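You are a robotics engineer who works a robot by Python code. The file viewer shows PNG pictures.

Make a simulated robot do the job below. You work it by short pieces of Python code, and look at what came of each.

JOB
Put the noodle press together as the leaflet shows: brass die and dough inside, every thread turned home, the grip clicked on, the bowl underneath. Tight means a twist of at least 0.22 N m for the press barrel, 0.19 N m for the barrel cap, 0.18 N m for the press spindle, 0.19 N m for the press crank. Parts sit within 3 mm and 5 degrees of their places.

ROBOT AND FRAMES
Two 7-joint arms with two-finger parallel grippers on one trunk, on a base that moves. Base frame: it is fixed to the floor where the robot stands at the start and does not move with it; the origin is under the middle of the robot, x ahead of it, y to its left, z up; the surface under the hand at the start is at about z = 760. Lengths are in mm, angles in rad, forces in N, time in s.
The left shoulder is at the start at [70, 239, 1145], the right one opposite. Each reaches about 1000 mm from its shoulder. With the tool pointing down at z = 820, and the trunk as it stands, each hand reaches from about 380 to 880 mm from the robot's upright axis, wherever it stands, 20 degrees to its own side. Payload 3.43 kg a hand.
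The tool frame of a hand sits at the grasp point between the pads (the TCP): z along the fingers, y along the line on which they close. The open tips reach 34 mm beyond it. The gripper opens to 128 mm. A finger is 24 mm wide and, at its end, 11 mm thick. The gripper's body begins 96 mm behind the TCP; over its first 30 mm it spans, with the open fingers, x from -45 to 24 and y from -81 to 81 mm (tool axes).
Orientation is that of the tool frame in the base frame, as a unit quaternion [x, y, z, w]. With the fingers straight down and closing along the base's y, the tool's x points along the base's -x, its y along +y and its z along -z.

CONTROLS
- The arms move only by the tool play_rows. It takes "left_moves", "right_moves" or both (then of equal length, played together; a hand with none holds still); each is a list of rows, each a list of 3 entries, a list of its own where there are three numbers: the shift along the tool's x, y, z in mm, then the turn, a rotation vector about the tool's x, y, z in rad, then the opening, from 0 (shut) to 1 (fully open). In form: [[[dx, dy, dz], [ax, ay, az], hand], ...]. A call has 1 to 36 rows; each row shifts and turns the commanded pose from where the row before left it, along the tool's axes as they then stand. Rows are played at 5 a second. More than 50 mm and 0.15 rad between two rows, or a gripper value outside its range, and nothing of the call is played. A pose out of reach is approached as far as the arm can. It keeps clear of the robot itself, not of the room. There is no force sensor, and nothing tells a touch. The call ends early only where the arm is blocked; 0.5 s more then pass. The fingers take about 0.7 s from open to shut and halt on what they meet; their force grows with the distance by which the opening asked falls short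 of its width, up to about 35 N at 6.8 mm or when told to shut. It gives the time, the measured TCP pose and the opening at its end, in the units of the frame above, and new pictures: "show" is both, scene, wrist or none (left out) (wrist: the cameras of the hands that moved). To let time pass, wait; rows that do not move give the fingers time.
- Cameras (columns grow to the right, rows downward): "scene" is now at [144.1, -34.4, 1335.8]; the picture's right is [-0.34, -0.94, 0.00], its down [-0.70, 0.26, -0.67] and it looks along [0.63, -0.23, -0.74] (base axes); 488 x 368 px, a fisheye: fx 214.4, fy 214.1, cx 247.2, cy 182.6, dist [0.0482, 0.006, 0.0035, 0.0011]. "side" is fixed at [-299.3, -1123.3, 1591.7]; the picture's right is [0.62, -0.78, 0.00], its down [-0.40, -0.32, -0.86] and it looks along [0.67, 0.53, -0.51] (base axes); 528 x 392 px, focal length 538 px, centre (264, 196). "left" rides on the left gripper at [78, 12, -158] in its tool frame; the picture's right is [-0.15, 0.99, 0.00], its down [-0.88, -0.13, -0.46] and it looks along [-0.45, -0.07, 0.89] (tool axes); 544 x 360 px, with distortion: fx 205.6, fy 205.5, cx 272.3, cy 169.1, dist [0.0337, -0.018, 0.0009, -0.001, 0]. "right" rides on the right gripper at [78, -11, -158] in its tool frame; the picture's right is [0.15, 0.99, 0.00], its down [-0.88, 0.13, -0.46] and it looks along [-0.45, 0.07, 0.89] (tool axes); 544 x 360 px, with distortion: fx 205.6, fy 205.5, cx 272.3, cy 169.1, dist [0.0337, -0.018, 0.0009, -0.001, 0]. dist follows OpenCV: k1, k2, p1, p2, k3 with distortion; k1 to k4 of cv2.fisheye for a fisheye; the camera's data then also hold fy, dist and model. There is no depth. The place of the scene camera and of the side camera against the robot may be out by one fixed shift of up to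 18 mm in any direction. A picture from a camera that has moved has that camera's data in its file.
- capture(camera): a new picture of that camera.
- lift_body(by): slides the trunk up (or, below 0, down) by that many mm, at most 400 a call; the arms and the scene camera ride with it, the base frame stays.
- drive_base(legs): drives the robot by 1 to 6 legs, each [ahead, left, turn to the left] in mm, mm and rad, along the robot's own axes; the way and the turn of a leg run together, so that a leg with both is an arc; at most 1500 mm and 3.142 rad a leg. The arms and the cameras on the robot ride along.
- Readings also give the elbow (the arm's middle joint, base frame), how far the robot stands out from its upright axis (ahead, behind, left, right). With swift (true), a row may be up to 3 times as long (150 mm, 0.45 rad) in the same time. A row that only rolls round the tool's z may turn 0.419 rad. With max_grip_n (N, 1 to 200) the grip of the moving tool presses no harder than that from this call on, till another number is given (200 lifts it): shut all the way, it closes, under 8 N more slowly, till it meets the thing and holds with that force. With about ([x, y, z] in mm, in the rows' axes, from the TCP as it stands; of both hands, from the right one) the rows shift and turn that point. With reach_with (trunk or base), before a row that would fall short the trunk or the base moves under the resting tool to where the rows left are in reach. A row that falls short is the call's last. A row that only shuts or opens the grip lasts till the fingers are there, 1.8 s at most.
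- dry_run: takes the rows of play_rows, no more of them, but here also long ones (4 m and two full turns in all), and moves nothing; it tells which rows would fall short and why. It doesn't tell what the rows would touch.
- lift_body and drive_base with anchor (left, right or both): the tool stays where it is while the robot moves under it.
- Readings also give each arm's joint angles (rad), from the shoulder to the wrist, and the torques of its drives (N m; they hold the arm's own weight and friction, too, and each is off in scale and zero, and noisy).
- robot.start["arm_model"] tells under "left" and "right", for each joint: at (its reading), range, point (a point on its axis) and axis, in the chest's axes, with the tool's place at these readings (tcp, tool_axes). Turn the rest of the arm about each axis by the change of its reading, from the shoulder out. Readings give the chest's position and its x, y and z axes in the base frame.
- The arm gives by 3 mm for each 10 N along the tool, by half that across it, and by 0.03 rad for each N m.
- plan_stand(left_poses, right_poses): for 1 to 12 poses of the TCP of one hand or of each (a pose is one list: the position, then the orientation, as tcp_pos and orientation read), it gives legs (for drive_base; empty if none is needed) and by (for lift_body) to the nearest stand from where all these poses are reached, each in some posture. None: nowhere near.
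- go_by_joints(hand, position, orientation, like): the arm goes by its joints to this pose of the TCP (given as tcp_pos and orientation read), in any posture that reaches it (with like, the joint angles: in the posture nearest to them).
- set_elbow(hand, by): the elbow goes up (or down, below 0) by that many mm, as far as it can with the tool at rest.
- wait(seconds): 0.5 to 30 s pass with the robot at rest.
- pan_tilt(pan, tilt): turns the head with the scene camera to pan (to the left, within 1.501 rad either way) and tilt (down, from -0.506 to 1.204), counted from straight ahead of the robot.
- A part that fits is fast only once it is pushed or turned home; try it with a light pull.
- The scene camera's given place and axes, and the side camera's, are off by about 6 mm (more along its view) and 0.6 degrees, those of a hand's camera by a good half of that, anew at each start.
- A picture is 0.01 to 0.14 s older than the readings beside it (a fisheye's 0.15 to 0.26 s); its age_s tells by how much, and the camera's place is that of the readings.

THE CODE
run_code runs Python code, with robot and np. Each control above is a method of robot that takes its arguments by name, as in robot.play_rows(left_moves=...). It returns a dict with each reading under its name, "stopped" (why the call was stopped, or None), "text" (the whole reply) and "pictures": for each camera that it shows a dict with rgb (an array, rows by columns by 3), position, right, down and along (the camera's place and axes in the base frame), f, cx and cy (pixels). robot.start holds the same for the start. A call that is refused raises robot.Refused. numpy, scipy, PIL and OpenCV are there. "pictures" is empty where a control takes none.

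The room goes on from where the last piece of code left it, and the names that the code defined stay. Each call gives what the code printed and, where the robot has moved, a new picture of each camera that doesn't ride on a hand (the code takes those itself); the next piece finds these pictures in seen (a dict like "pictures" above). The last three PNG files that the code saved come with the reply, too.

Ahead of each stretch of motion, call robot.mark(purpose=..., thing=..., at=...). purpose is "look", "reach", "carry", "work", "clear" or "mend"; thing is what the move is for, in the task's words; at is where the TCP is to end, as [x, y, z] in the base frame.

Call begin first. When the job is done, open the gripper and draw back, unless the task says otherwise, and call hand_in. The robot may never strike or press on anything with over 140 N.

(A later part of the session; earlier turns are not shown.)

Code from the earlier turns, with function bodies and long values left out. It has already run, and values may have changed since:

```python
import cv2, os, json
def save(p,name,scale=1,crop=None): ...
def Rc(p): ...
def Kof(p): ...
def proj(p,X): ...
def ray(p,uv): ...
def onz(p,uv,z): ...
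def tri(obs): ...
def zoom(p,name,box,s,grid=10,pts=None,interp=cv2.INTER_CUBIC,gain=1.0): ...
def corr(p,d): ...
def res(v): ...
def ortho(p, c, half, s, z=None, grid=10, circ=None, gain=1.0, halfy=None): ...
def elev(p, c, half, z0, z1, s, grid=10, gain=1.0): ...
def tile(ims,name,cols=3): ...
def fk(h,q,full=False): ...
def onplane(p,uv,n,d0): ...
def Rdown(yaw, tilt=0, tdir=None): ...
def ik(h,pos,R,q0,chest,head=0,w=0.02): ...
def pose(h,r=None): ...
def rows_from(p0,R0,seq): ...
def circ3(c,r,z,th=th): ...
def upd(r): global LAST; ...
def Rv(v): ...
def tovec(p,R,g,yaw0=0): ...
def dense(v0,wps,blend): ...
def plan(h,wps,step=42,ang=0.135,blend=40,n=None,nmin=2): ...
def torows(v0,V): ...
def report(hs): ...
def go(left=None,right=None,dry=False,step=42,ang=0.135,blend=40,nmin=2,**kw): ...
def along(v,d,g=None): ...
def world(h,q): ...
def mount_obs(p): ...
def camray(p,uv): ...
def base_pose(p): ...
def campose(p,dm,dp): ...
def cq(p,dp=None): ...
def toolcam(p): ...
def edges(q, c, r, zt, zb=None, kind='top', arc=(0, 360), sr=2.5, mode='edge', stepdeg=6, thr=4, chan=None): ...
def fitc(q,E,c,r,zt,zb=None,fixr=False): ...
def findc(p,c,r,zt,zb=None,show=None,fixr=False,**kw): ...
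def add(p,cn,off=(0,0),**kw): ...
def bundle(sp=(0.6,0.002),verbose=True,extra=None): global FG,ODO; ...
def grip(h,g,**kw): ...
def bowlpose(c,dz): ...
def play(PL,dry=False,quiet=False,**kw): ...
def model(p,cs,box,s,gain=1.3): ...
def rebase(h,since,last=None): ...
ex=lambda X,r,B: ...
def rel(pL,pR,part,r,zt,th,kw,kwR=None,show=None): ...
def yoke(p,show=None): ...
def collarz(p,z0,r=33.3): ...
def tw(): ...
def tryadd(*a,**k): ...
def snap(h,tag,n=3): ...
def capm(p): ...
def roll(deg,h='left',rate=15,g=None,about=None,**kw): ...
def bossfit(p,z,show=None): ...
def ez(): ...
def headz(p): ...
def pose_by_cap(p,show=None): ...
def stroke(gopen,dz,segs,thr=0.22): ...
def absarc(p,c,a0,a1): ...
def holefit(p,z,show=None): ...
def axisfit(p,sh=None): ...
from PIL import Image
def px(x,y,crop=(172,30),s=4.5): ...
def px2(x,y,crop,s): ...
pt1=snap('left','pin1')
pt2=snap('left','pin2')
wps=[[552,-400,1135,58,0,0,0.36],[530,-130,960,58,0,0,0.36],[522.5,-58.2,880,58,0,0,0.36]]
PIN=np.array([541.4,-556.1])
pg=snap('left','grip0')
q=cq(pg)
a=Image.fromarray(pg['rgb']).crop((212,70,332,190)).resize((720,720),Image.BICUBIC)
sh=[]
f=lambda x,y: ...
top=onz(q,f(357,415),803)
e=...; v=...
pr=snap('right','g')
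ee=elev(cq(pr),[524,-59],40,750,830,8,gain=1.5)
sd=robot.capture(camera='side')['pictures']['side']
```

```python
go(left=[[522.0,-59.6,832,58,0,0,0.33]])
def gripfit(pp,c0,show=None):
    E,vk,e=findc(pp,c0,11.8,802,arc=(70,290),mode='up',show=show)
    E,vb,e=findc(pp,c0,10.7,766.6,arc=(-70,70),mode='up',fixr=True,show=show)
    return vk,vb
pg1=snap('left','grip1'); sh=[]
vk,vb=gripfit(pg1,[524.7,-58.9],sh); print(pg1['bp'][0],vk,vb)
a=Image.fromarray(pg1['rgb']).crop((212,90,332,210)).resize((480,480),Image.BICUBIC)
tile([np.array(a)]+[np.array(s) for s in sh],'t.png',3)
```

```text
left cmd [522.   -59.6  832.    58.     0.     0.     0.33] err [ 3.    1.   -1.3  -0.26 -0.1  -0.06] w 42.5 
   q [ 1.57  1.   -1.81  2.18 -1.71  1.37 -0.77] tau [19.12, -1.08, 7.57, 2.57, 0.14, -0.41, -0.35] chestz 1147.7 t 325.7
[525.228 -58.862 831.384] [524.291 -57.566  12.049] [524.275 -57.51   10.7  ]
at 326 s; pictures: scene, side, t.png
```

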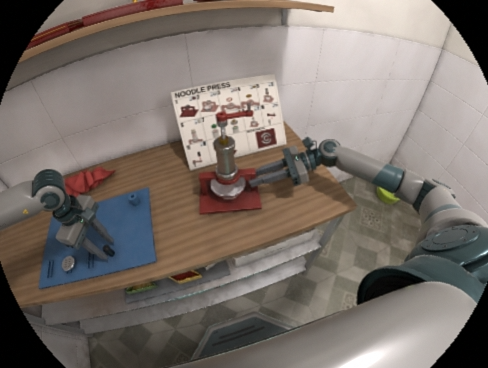

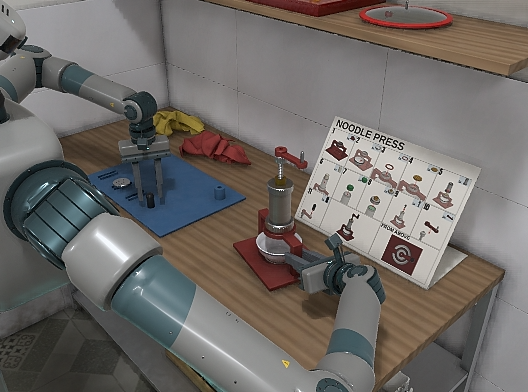

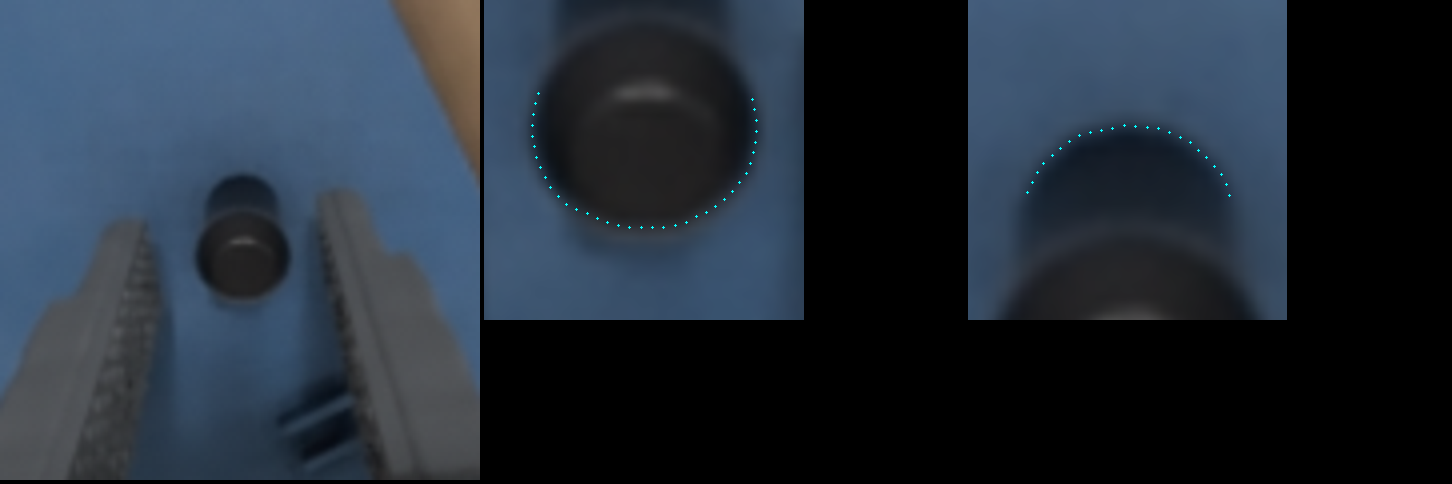

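```python
go(left=[[521.2,-58.5,814,58,0,0,0.27]])
pg2=snap('left','grip2'); sh=[]
vk,vb=gripfit(pg2,[524.3,-57.8],sh); print(pg2['bp'][0],vk,vb)
off=vb[:2]-pg2['bp'][0][:2]; print('off',off)
if np.linalg.norm(off)<1.8:
    grip('left',0.0,max_grip_n=200)
    pg3=snap('left','grip3')
    a=Image.fromarray(pg2['rgb']).crop((232,120,312,200)).resize((560,560),Image.BICUBIC)
    b=Image.fromarray(pg3['rgb']).crop((232,120,312,200)).resize((560,560),Image.BICUBIC)
    tile([np.clip(np.array(a)*1.7,0,255).astype(np.uint8),np.clip(np.array(b)*1.7,0,255).astype(np.uint8)],'t.png',2)
    print(pg3['bp'][0])
```

```text
left cmd [521.2  -58.5  814.    58.     0.     0.     0.27] err [ 3.7  -0.7  -0.8  -0.26 -0.26 -0.01] w 34.0 
   q [ 1.53  0.99 -1.82  2.17 -1.75  1.35 -0.76] tau [18.24, -0.53, 7.77, 3.02, 0.06, -0.32, -0.37] chestz 1147.6 t 326.8
[524.63  -59.506 814.491] [524.569 -58.12   12.011] [524.42  -58.338  10.7  ]
off [-0.21   1.168]
left cmd [521.2 -58.5 814.   58.    0.    0.    0. ] err [ 3.8  -0.8  -0.8  -0.36 -0.2  -0.11] w 22.3 
   q [ 1.53  0.99 -1.82  2.17 -1.75  1.35 -0.76] tau [19.46, -0.77, 8.0, 3.34, 0.2, -0.18, -0.35] chestz 1147.6 t 327.3
[524.792 -59.718 814.472]
at 327 s; pictures: scene, side, t.png
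```

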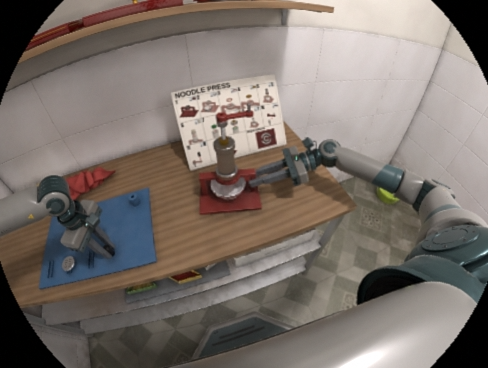

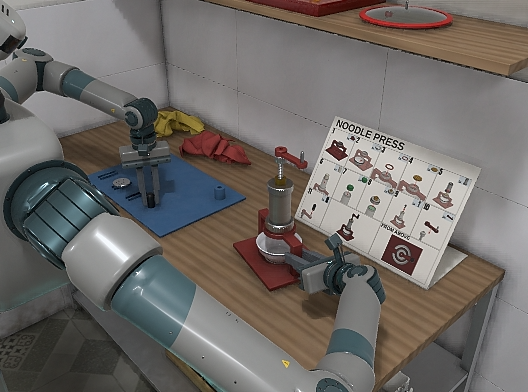

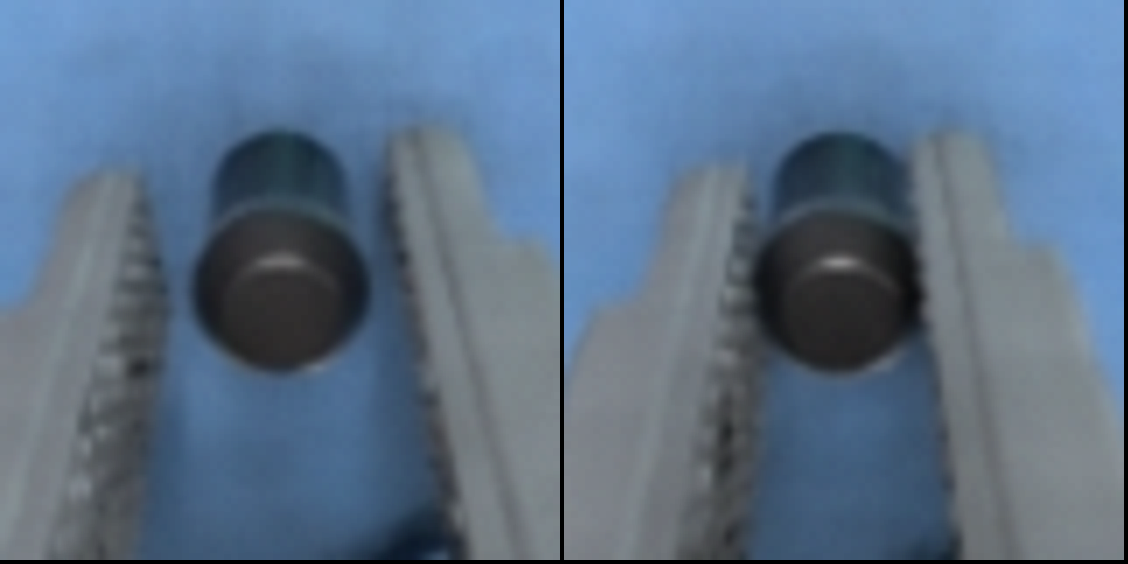

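```python
vk,vb=gripfit(pg3,[524.3,-58.3]); print('in hand',vk,vb,pg3['bp'][0])
robot.mark(purpose='carry',thing='grip',at=[541,-556,1108])
go(left=[[522,-62,900,58,0,0,0],[532,-200,1080,58,0,0,0],[540,-400,1160,58,0,0,0],[540.3,-555.8,1150,58,0,0,0]],blend=70)
ph=snap('left','gp0'); print(ph['bp'][0])
sd=robot.capture(camera='side')['pictures']['side']
a=Image.fromarray(ph['rgb']).crop((232,100,312,190)).resize((720,810),Image.BICUBIC)
b=Image.fromarray(sd['rgb']).crop((263,105,343,195)).resize((720,810),Image.BICUBIC)
tile([np.array(a),np.array(b)],'t.png',2)
```

```text
in hand [525.671 -58.699  11.746] [525.144 -58.819  10.7  ] [524.792 -59.718 814.472]
left cmd [ 540.3 -555.8 1150.    58.     0.     0.     0. ] err [ 1.9   0.5  -0.9  -0.26  0.    0.  ] w 22.3 
   q [ 2.   -0.25 -1.55  0.93 -1.18  1.74 -0.74] tau [25.01, 5.76, 5.99, -1.78, 0.15, -0.26, -0.34] chestz 1146.1 t 331.4
[ 541.995 -555.418 1149.31 ]
at 331 s; pictures: scene, side, t.png
```

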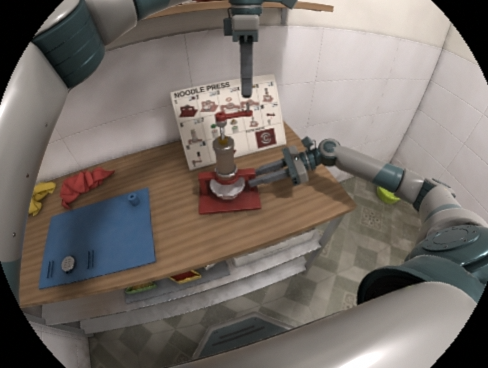

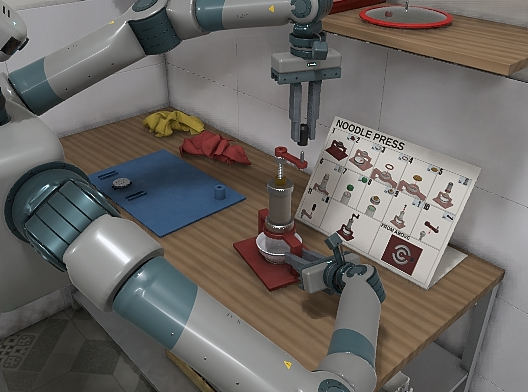

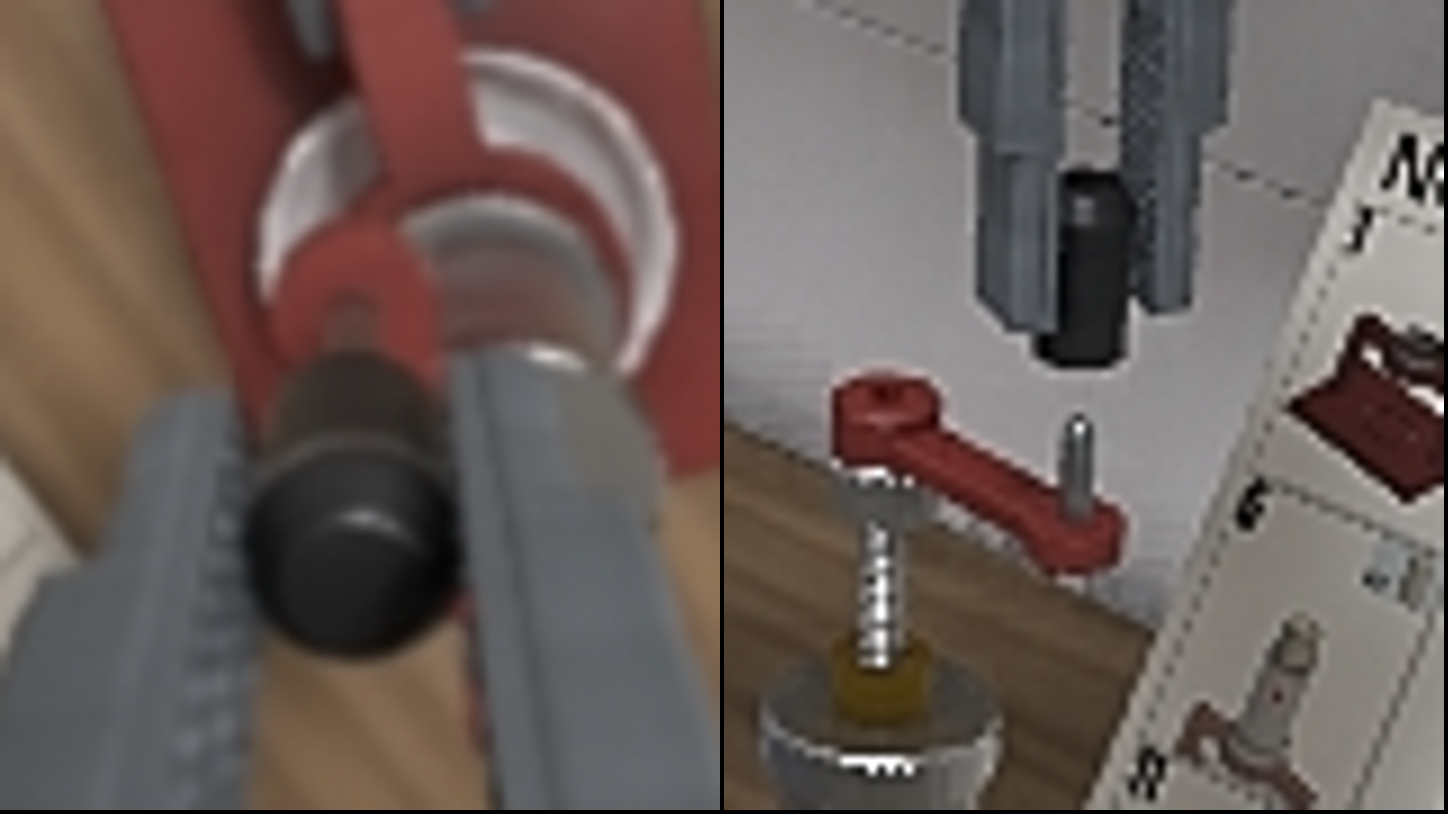

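```python
def pinalign(pp,sd,name='t.png'):
    sh=[]; T=pp['bp'][0]; zf=T[2]-47.7
    E,vf,e=findc(pp,T[:2]+[0.3,0.9],10.7,zf,arc=(-70,70),mode='up',fixr=True,chan=[1,0,0],show=sh)
    E,vk,e=findc(pp,T[:2]+[0.3,0.9],11.9,zf+35.4,arc=(120,240),mode='up',fixr=True,show=sh)
    try:
        E,vb,e=findc(pp,PIN,12.4,1060,zb=1053,kind='top',arc=(-100,100),mode='down',chan=[1,-0.5,-0.5],sr=2,show=sh)
    except Exception as ex: vb=None
    print('TCP',T,'foot',vf,'knob',vk,'boss',vb)
    tile([np.array(s) for s in sh],name,3)
pinalign(ph,sd)
g=sd['rgb'].astype(float)
np.set_printoptions(linewidth=200)
print(np.round(g[138:165,295:311].mean(2)).astype(int))
sc=robot.capture(camera='scene')['pictures']['scene']
Image.fromarray(sc['rgb']).crop((210,75,270,135)).resize((840,840),Image.BICUBIC).save('sc.png')
```

```text
TCP [ 541.995 -555.418 1149.31 ] foot [ 542.632 -554.524   10.7  ] knob [ 542.962 -553.996   11.9  ] boss [ 539.985 -557.506   11.383]
[[ 96  88  86  69  88   8  21  31  34  33  33  30  31 155  34  50]
 [ 95  89  86  77  85  10  21  31  34  33  34  27  39 187 125  37]
 [ 91  89  85  90  86  14  25  31  33  35  35  25  45 172 154 138]
 [ 60  66  70  85  90  20  26  32  35  35  34  25  79 165 144 143]
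 [167 163  68   8  19  27  31  37  35  34  35  24  78 162 143 140]
 [150 170  63   5  23  32  32  35  36  36  34  25  81 161 143 141]
 [148 160  92   7  12  28  32  33  34  34  29  17  75 156 144 141]
 [150 152 167 131  65  13  17  18  20  17  18  98 165 148 141 139]
 [148 149 154 158 171 154 155 155 155 152 173 158 153 142 142 142]
 [150 149 149 149 149 148 150 150 147 150 148 146 148 141 145 143]
 [148 146 148 148 148 145 143 143 138 147 146 144 148 143 143 143]
 [146 146 146 147 149 145 144 144 143 146 145 146 144 144 144 144]
 [148 148 147 147 146 150 151 155 147 147 143 144 146 144 145 144]
 [148 149 147 147 148 152 112  57 132 149 145 145 147 145 145 145]
 [149 148 148 146 153 137  64 242  67 153 145 142 146 144 144 145]
 [149 149 148 148 154 124  69 122  48 144 147 145 146 145 146 144]
 [149 150 148 150 158  98  48  88  60 149 154 146 147 148 147 147]
 [156 151 150 148 161 108  57  87  66 152 151 149 150 148 145 148]
 [159 166 155 150 165  75  56  82  65 151 152 149 152 150 149 147]
 [ 41  76 162 165 171  78  61  77  64 148 147 147 148 147 147 147]
 [ 49  37  34 112 196  87  62  78  66 166 147 148 146 146 146 146]
 [ 53  48  51  37  43  54  70  77  72 178 148 147 145 146 149 149]
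 [ 60  61  58  64  62  51  77  85  79  75 157 160 149 148 149 151]
 [ 74  69  59  56  63  51  67  76  79  43  48  78 162 144 142 143]
 [ 46  67  69  64  61  48  55  60  68  59  62  52 101 155 143 143]
 [ 40  53  70  64  66  66  57  57  57  54  67  59  78 157 140 138]
 [ 53  43  52  69  63  66  62  62  59  67  65  48  98 151 140 140]]
at 331 s; pictures: t.png, sc.png
```

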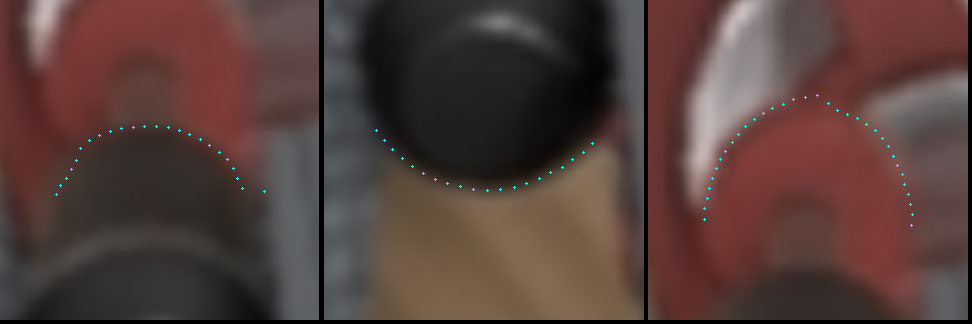

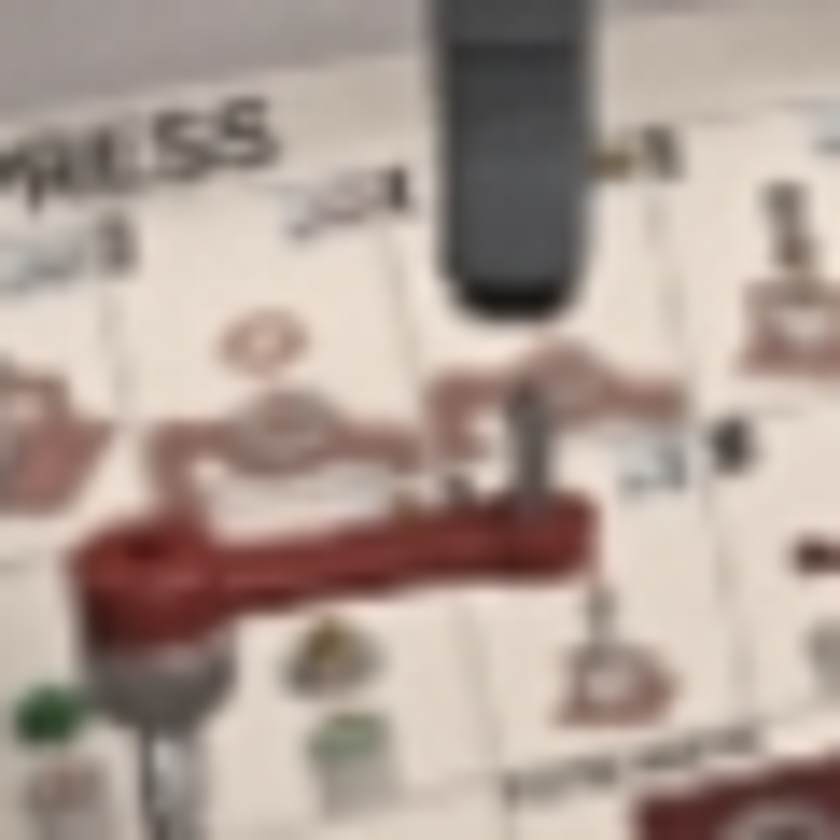

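```python
def avgcap(cam,n=5):
    ps=[robot.capture(camera=cam)['pictures'][cam] for i in range(n)]
    p=dict(ps[0]); p['rgb']=np.mean([x['rgb'].astype(float) for x in ps],0).round().astype(np.uint8); return p
def colcen(p,c,z0,z1,half=22,s=10,bg=None):
    im=elev(p,c,half,z0,z1,s,grid=1000).astype(float).mean(2); pr=im.mean(0); t=np.arange(len(pr))/s-half
    return t,pr
import matplotlib
```

```text
Traceback (most recent call last):
  File "code113", line 7, in <module>
    import matplotlib
ModuleNotFoundError: No module named 'matplotlib'
at 331 s; pictures: none, as the robot has not moved
```

```python
def avgcap(cam,n=5):
    ps=[robot.capture(camera=cam)['pictures'][cam] for i in range(n)]
    p=dict(ps[0]); p['rgb']=np.mean([x['rgb'].astype(float) for x in ps],0).round().astype(np.uint8); return p
sc=avgcap('scene'); sd=avgcap('side')
ims=[elev(pp,PIN,35,1035,1150,8,gain=1.3) for pp in (sc,sd)]
q=cq(ph)
o=np.array(Image.fromarray(ph['rgb']).crop((252,115,292,165)).resize((720,900),Image.BICUBIC))
def drawc(o,c,r,z,col):
    t=np.radians(np.arange(0,360,8)); uv=proj(q,np.c_[c[0]+r*np.cos(t),c[1]+r*np.sin(t),z+0*t])
    for u in uv: cv2.circle(o,(int((u[0]-252+0.5)*18),int((u[1]-115+0.5)*18)),2,col,-1)
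drawc(o,PIN,12.2,1060,(0,255,255)); drawc(o,PIN,12.2,1053,(0,255,0)); drawc(o,PIN,3.5,1060,(255,255,0)); drawc(o,[542.6,-554.5],10.7,1101.6,(255,255,255))
tile(ims+[o],'t.png',3)
```

```text
at 331 s; pictures: none, as the robot has not moved
```

View /tmp/t.png

```text
The path /tmp/t.png does not exist. Please provide a valid path.
```

```python
import os
print(os.getcwd(), [i.shape for i in ims], o.shape)
tile(ims+[o],'align1.png',3)
```

```text
/workdir/runs/start0 [(920, 560, 3), (920, 560, 3)] (900, 720, 3)
at 331 s; pictures: none, as the robot has not moved
```

```python
print([(f,os.path.getsize(f),os.path.getmtime(f)) for f in ('t.png','align1.png','sc.png') if os.path.exists(f)])
Image.fromarray(ims[0]).save('a_sc.png'); Image.fromarray(ims[1]).save('a_sd.png'); Image.fromarray(o).save('a_h.png')
```

```text
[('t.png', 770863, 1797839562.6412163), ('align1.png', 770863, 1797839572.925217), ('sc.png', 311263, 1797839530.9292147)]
at 331 s; pictures: a_sc.png, a_sd.png, a_h.png
```

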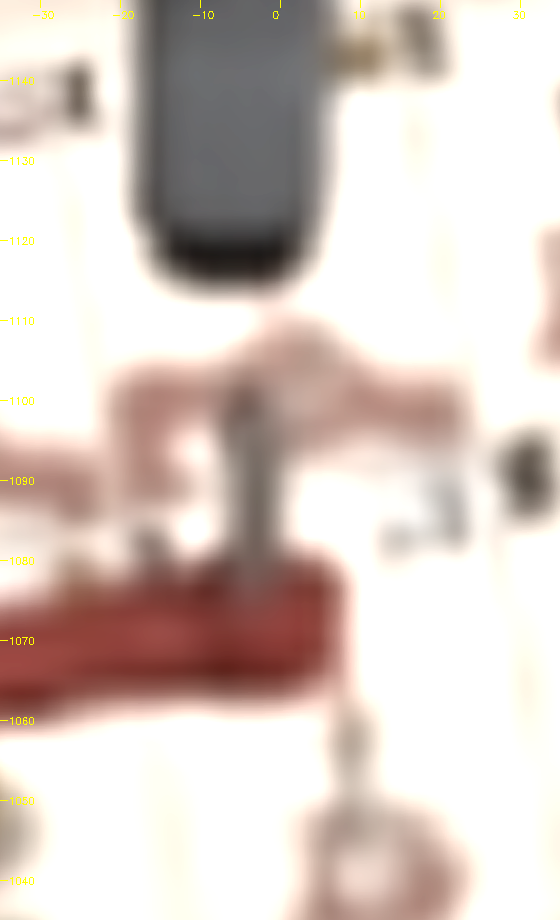

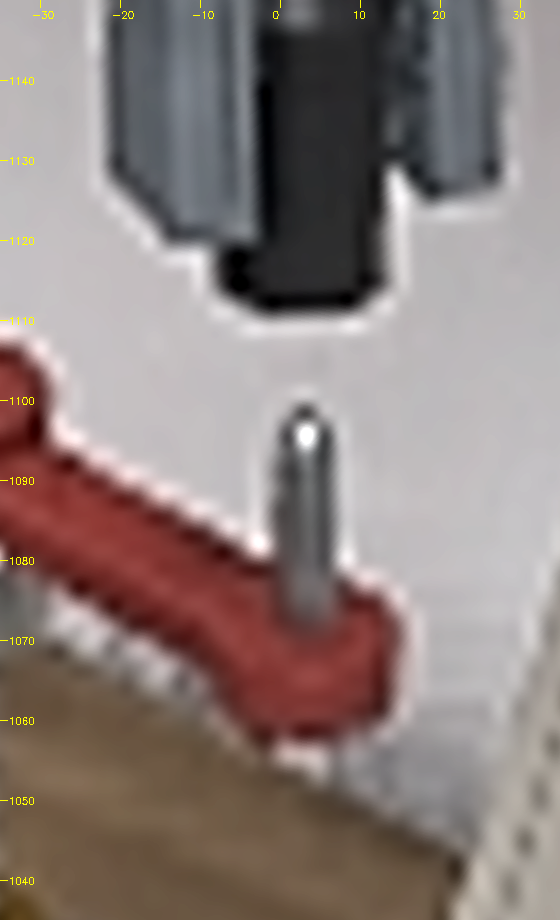

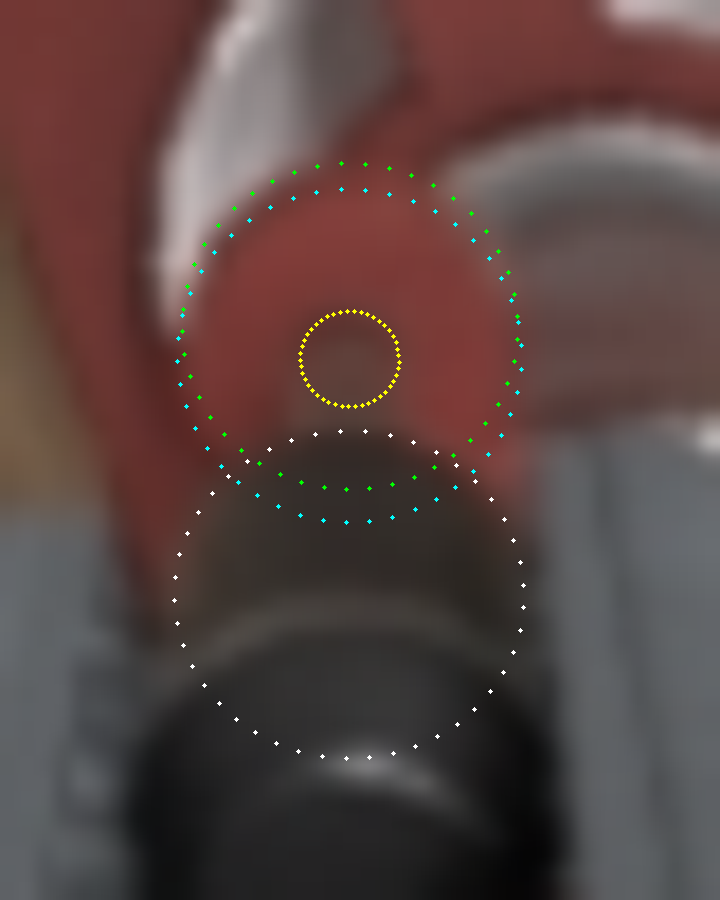

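View /workdir/runs/start0/align1.png

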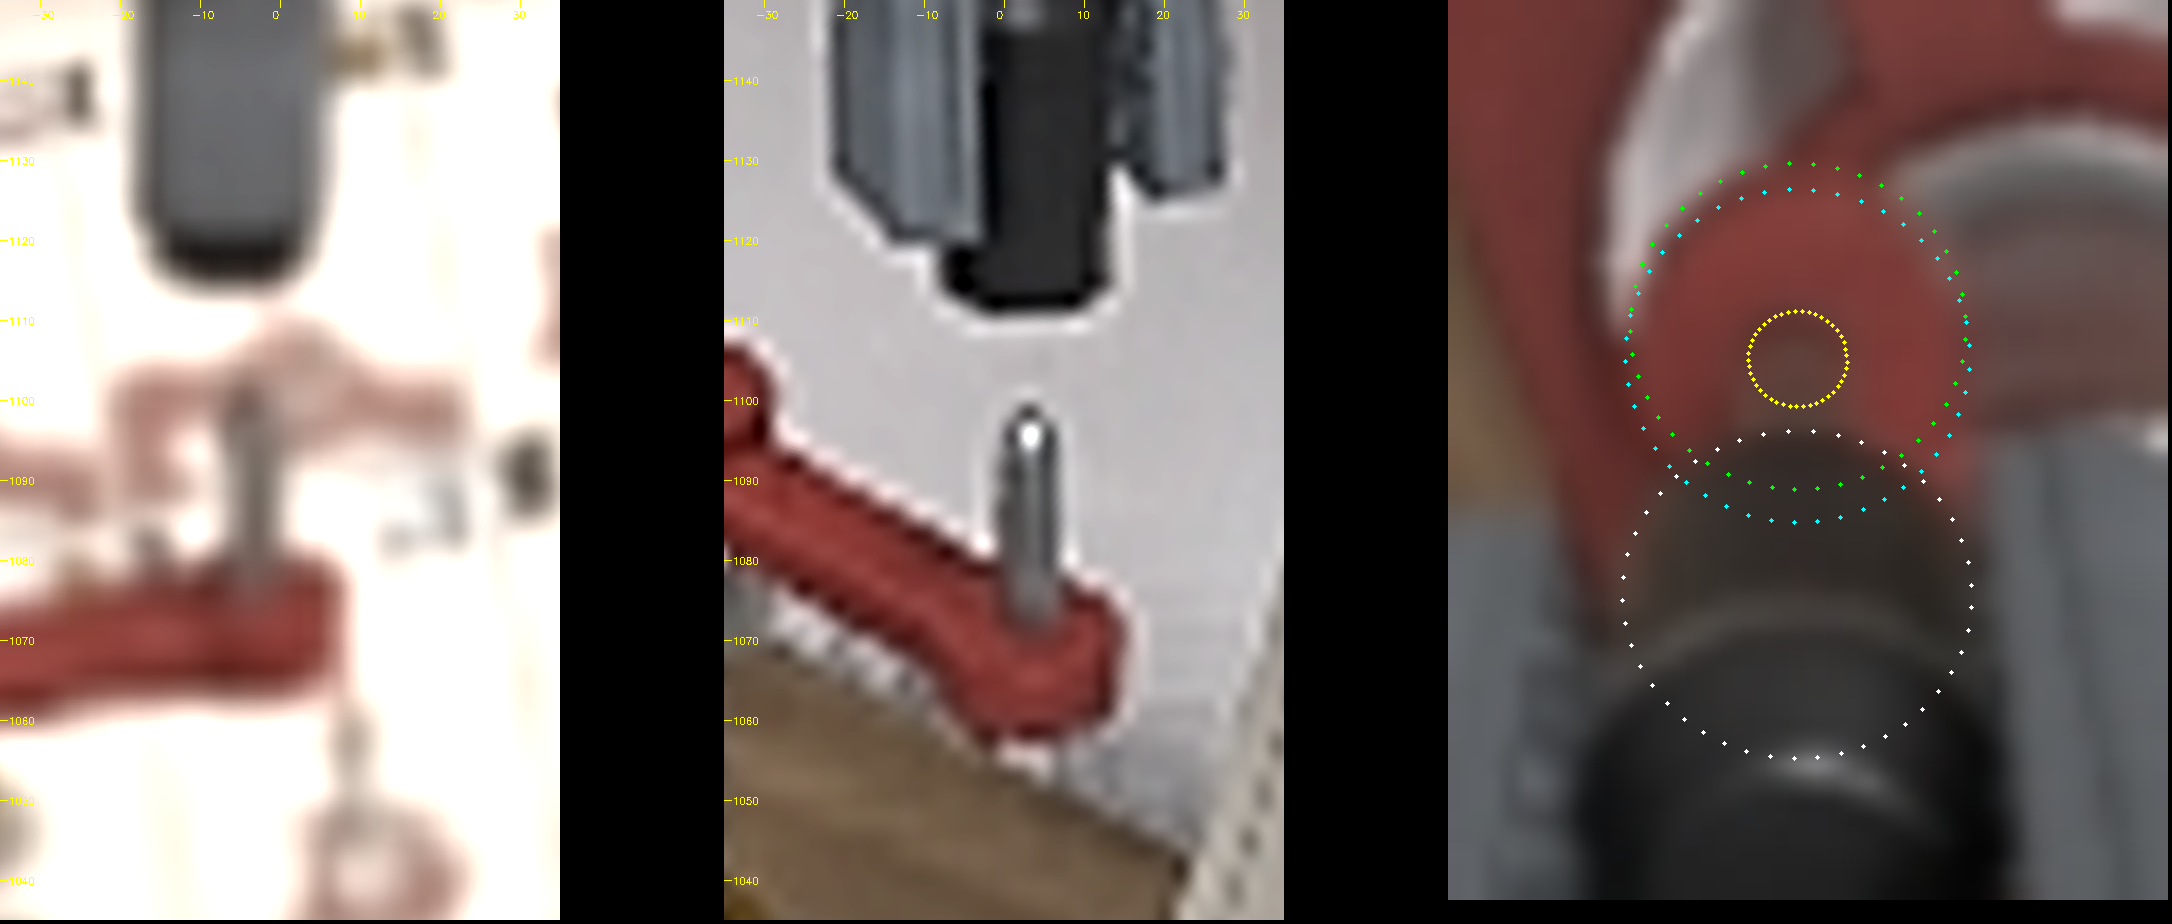

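```python
go(left=[[538.9,-557.45,1137.5,58,0,0,0]])
ph=snap('left','gp1'); 
sc=avgcap('scene'); sd=avgcap('side')
pinalign(ph,sd,'x.png')
ims=[elev(pp,PIN,30,1045,1135,8,gain=1.1) for pp in (sc,sd)]
tile(ims,'t.png',2)
```

```text
left cmd [ 538.9  -557.45 1137.5    58.      0.      0.      0.  ] err [ 0.7  -1.15  0.7  -0.36  0.05  0.16] w 22.3 
   q [ 1.99 -0.25 -1.56  0.96 -1.18  1.72 -0.72] tau [25.9, 6.35, 6.45, -1.1, 0.13, -0.32, -0.32] chestz 1146.1 t 333.0
TCP [ 539.252 -557.814 1138.318] foot [ 539.798 -556.778   10.7  ] knob [ 540.257 -556.414   11.9  ] boss [ 539.169 -557.533   11.109]
at 333 s; pictures: scene, side, x.png, t.png
```

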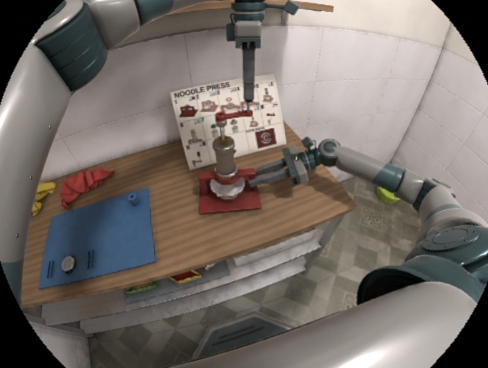

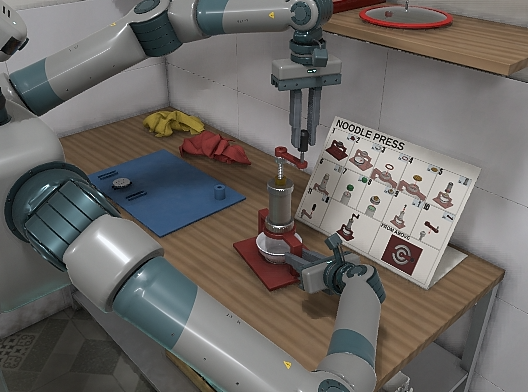

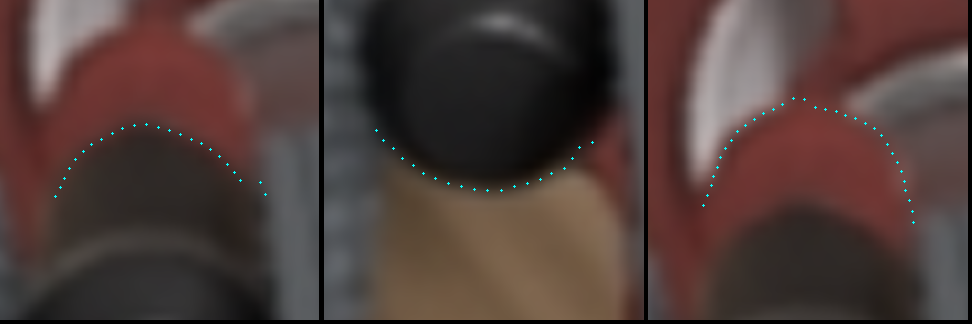

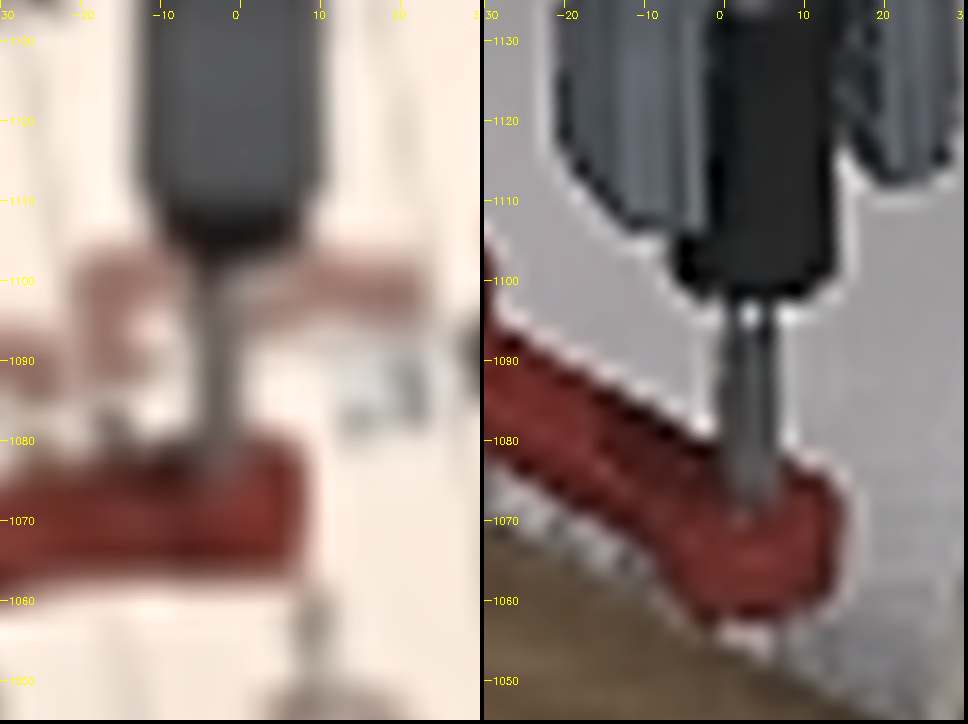

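```python
robot.mark(purpose='work',thing='grip',at=[541,-556,1107])
b=np.array([539.9,-556.5,0,58,0,0,0.])
def at(z):
    v=b.copy(); v[2]=z; return v
play({'left':np.array([at(1135.8),at(1134.5),at(1132),at(1129),at(1126)])})
ph=snap('left','gp2'); 
sc=avgcap('scene'); sd=avgcap('side')
pinalign(ph,sd,'x.png')
ims=[elev(pp,PIN,30,1045,1135,8,gain=1.1) for pp in (sc,sd)]
tile(ims,'t.png',2)
```

```text
left cmd [ 539.9 -556.5 1126.    58.     0.     0.     0. ] err [ 2.3  -0.9   1.3  -0.26  0.05  0.16] w 22.3 
   q [ 1.98 -0.24 -1.57  0.98 -1.19  1.71 -0.71] tau [24.83, 4.63, 5.92, -0.54, 0.41, -0.38, -0.32] chestz 1146.1 t 334.4
TCP [ 541.441 -557.135 1127.527] foot [ 542.053 -555.946   10.7  ] knob [ 542.497 -555.807   11.9  ] boss [ 540.329 -557.762   10.981]
at 334 s; pictures: scene, side, x.png, t.png
```

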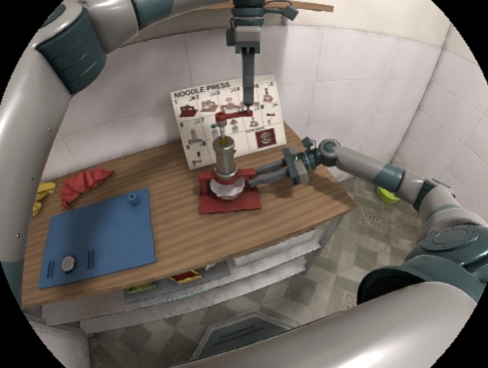

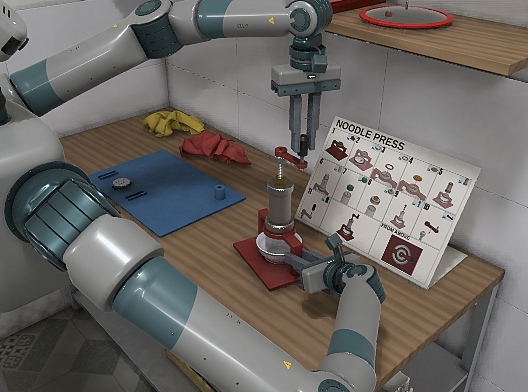

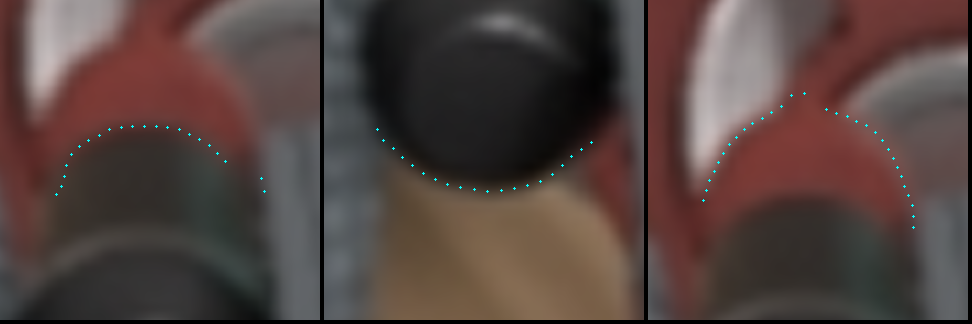

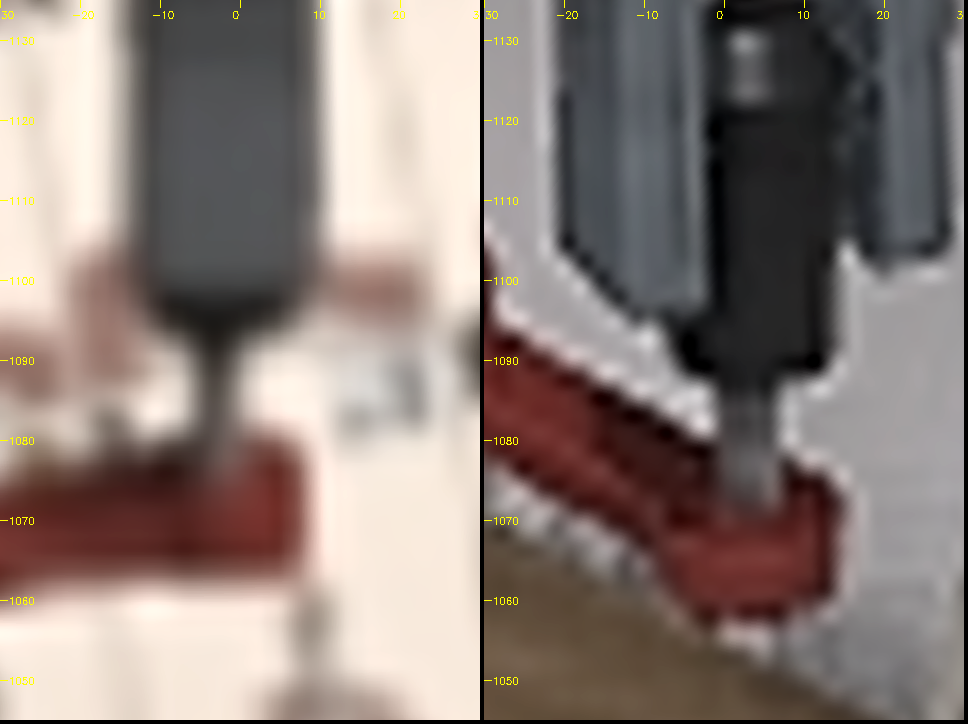

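```python
b[:2]=[540.1,-556.5]
play({'left':np.array([at(1121),at(1116),at(1112),at(1109),at(1106.5)])})
def status(tag):
    global ph,sd
    ph=snap('left',tag); sd=avgcap('side',3); T=ph['bp'][0]
    E,vk,e=findc(ph,T[:2]+[0.8,1.2],11.9,T[2]-12.3,arc=(120,240),mode='up',fixr=True)
    print('TCP',T,'knob rel',vk[:2]-T[:2],'ez',np.round(ez(),2))
    a=np.array(Image.fromarray(ph['rgb']).crop((247,125,297,185)).resize((600,720),Image.BICUBIC))
    tile([a,elev(sd,PIN,30,1045,1135,8,gain=1.1)],'t.png',2)
status('gp3')
```

```text
left cmd [ 540.1 -556.5 1106.5   58.     0.     0.     0. ] err [ 0.9  -0.6   0.5  -0.26  0.1   0.06] w 22.3 
   q [ 1.95 -0.23 -1.58  1.02 -1.21  1.68 -0.69] tau [23.58, 3.29, 6.16, 0.23, 0.66, -0.23, -0.26] chestz 1146.1 t 335.6
TCP [ 540.996 -557.058 1107.816] knob rel [0.964 1.113] ez [ 0.5  23.58]
at 336 s; pictures: scene, side, t.png
```

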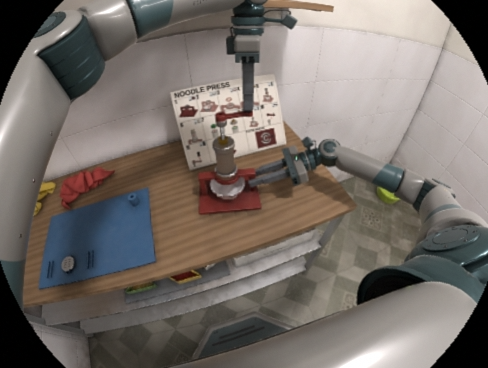

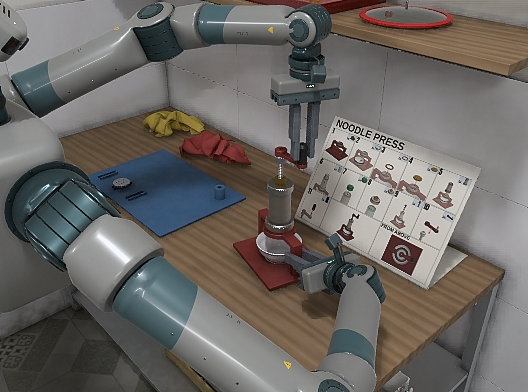

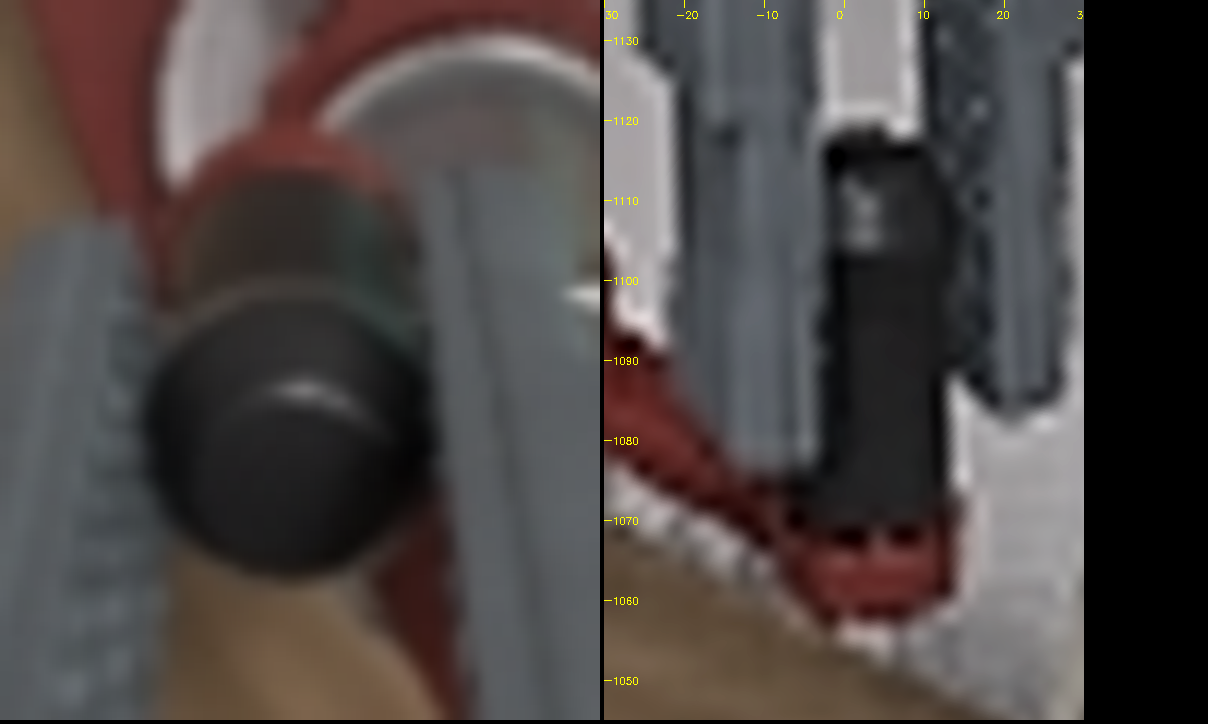

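```python
for z in (1102.5,1098.5):
    play({'left':np.array([at(z+2),at(z)])})
    status('gp4')
```

```text
left cmd [ 540.1 -556.5 1102.5   58.     0.     0.     0. ] err [ 1.   -0.6   3.9  -0.36  0.1   0.06] w 22.3 
   q [ 1.95 -0.23 -1.58  1.02 -1.21  1.68 -0.69] tau [19.83, 3.24, 3.47, 0.67, 0.64, 0.16, -0.43] chestz 1146.3 t 336.2
TCP [ 540.434 -556.615 1107.237] knob rel [0.958 1.195] ez [ 3.9  19.83]
left cmd [ 540.1 -556.5 1098.5   58.     0.     0.     0. ] err [ 1.   -0.7   7.8  -0.36  0.1   0.06] w 22.3 
   q [ 1.95 -0.23 -1.58  1.02 -1.21  1.68 -0.7 ] tau [14.71, 1.37, 0.37, 2.04, 0.67, 0.12, -0.27] chestz 1146.0 t 336.9
TCP [ 540.395 -556.725 1107.137] knob rel [1.011 1.102] ez [ 7.8  14.71]
at 337 s; pictures: scene, side, t.png
```

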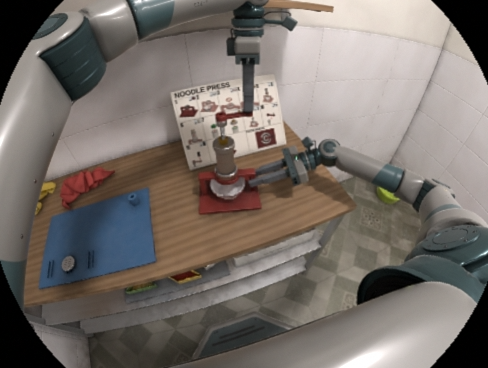

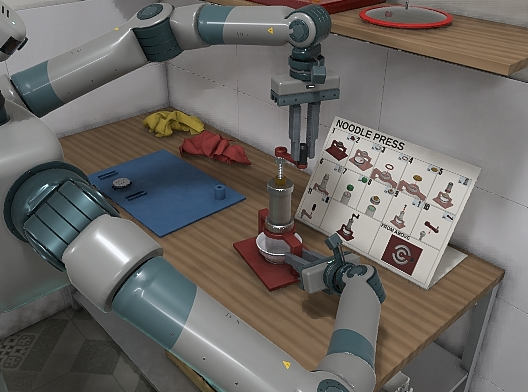

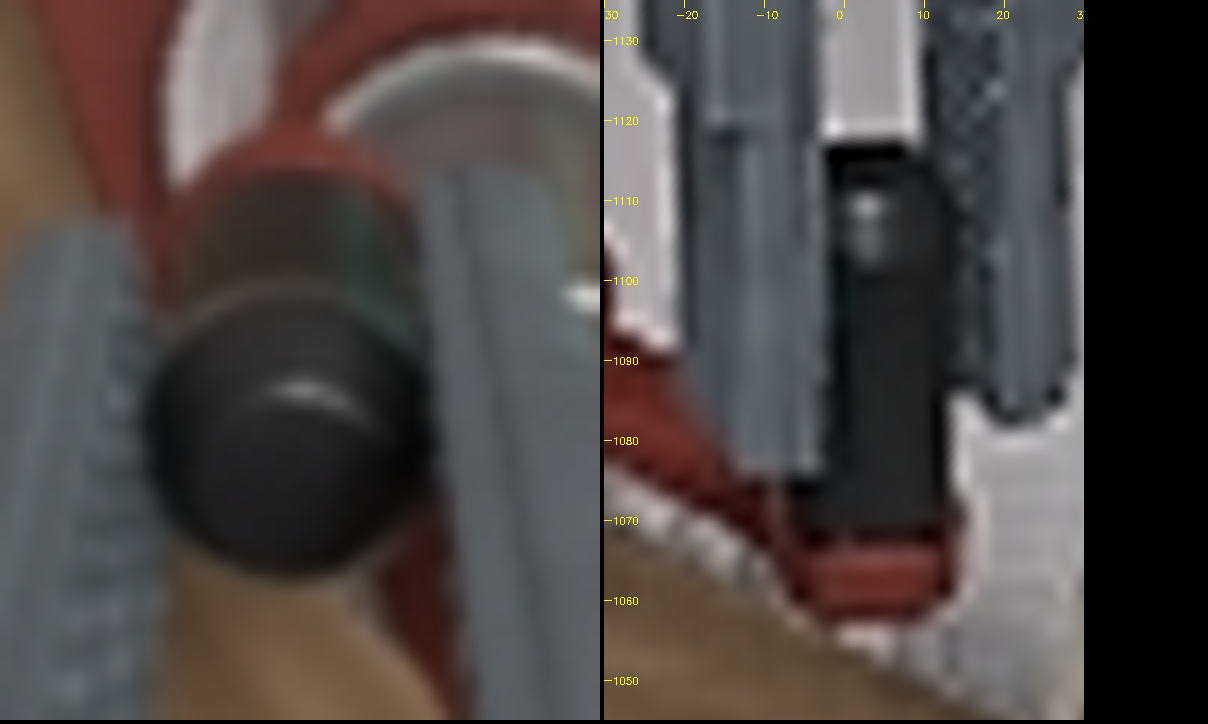

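```python
play({'left':np.array([at(1103),at(1107),at(1109.8)])})
status('gp5')
```

```text
left cmd [ 540.1 -556.5 1109.8   58.     0.     0.     0. ] err [ 1.1  -0.5  -3.2  -0.36  0.    0.  ] w 22.3 
   q [ 1.95 -0.23 -1.58  1.02 -1.21  1.68 -0.69] tau [27.56, 3.83, 8.6, -0.32, 1.05, -0.31, -0.34] chestz 1145.6 t 337.8
TCP [ 540.484 -556.589 1107.395] knob rel [0.953 1.147] ez [-3.2  27.56]
at 338 s; pictures: scene, side, t.png
```

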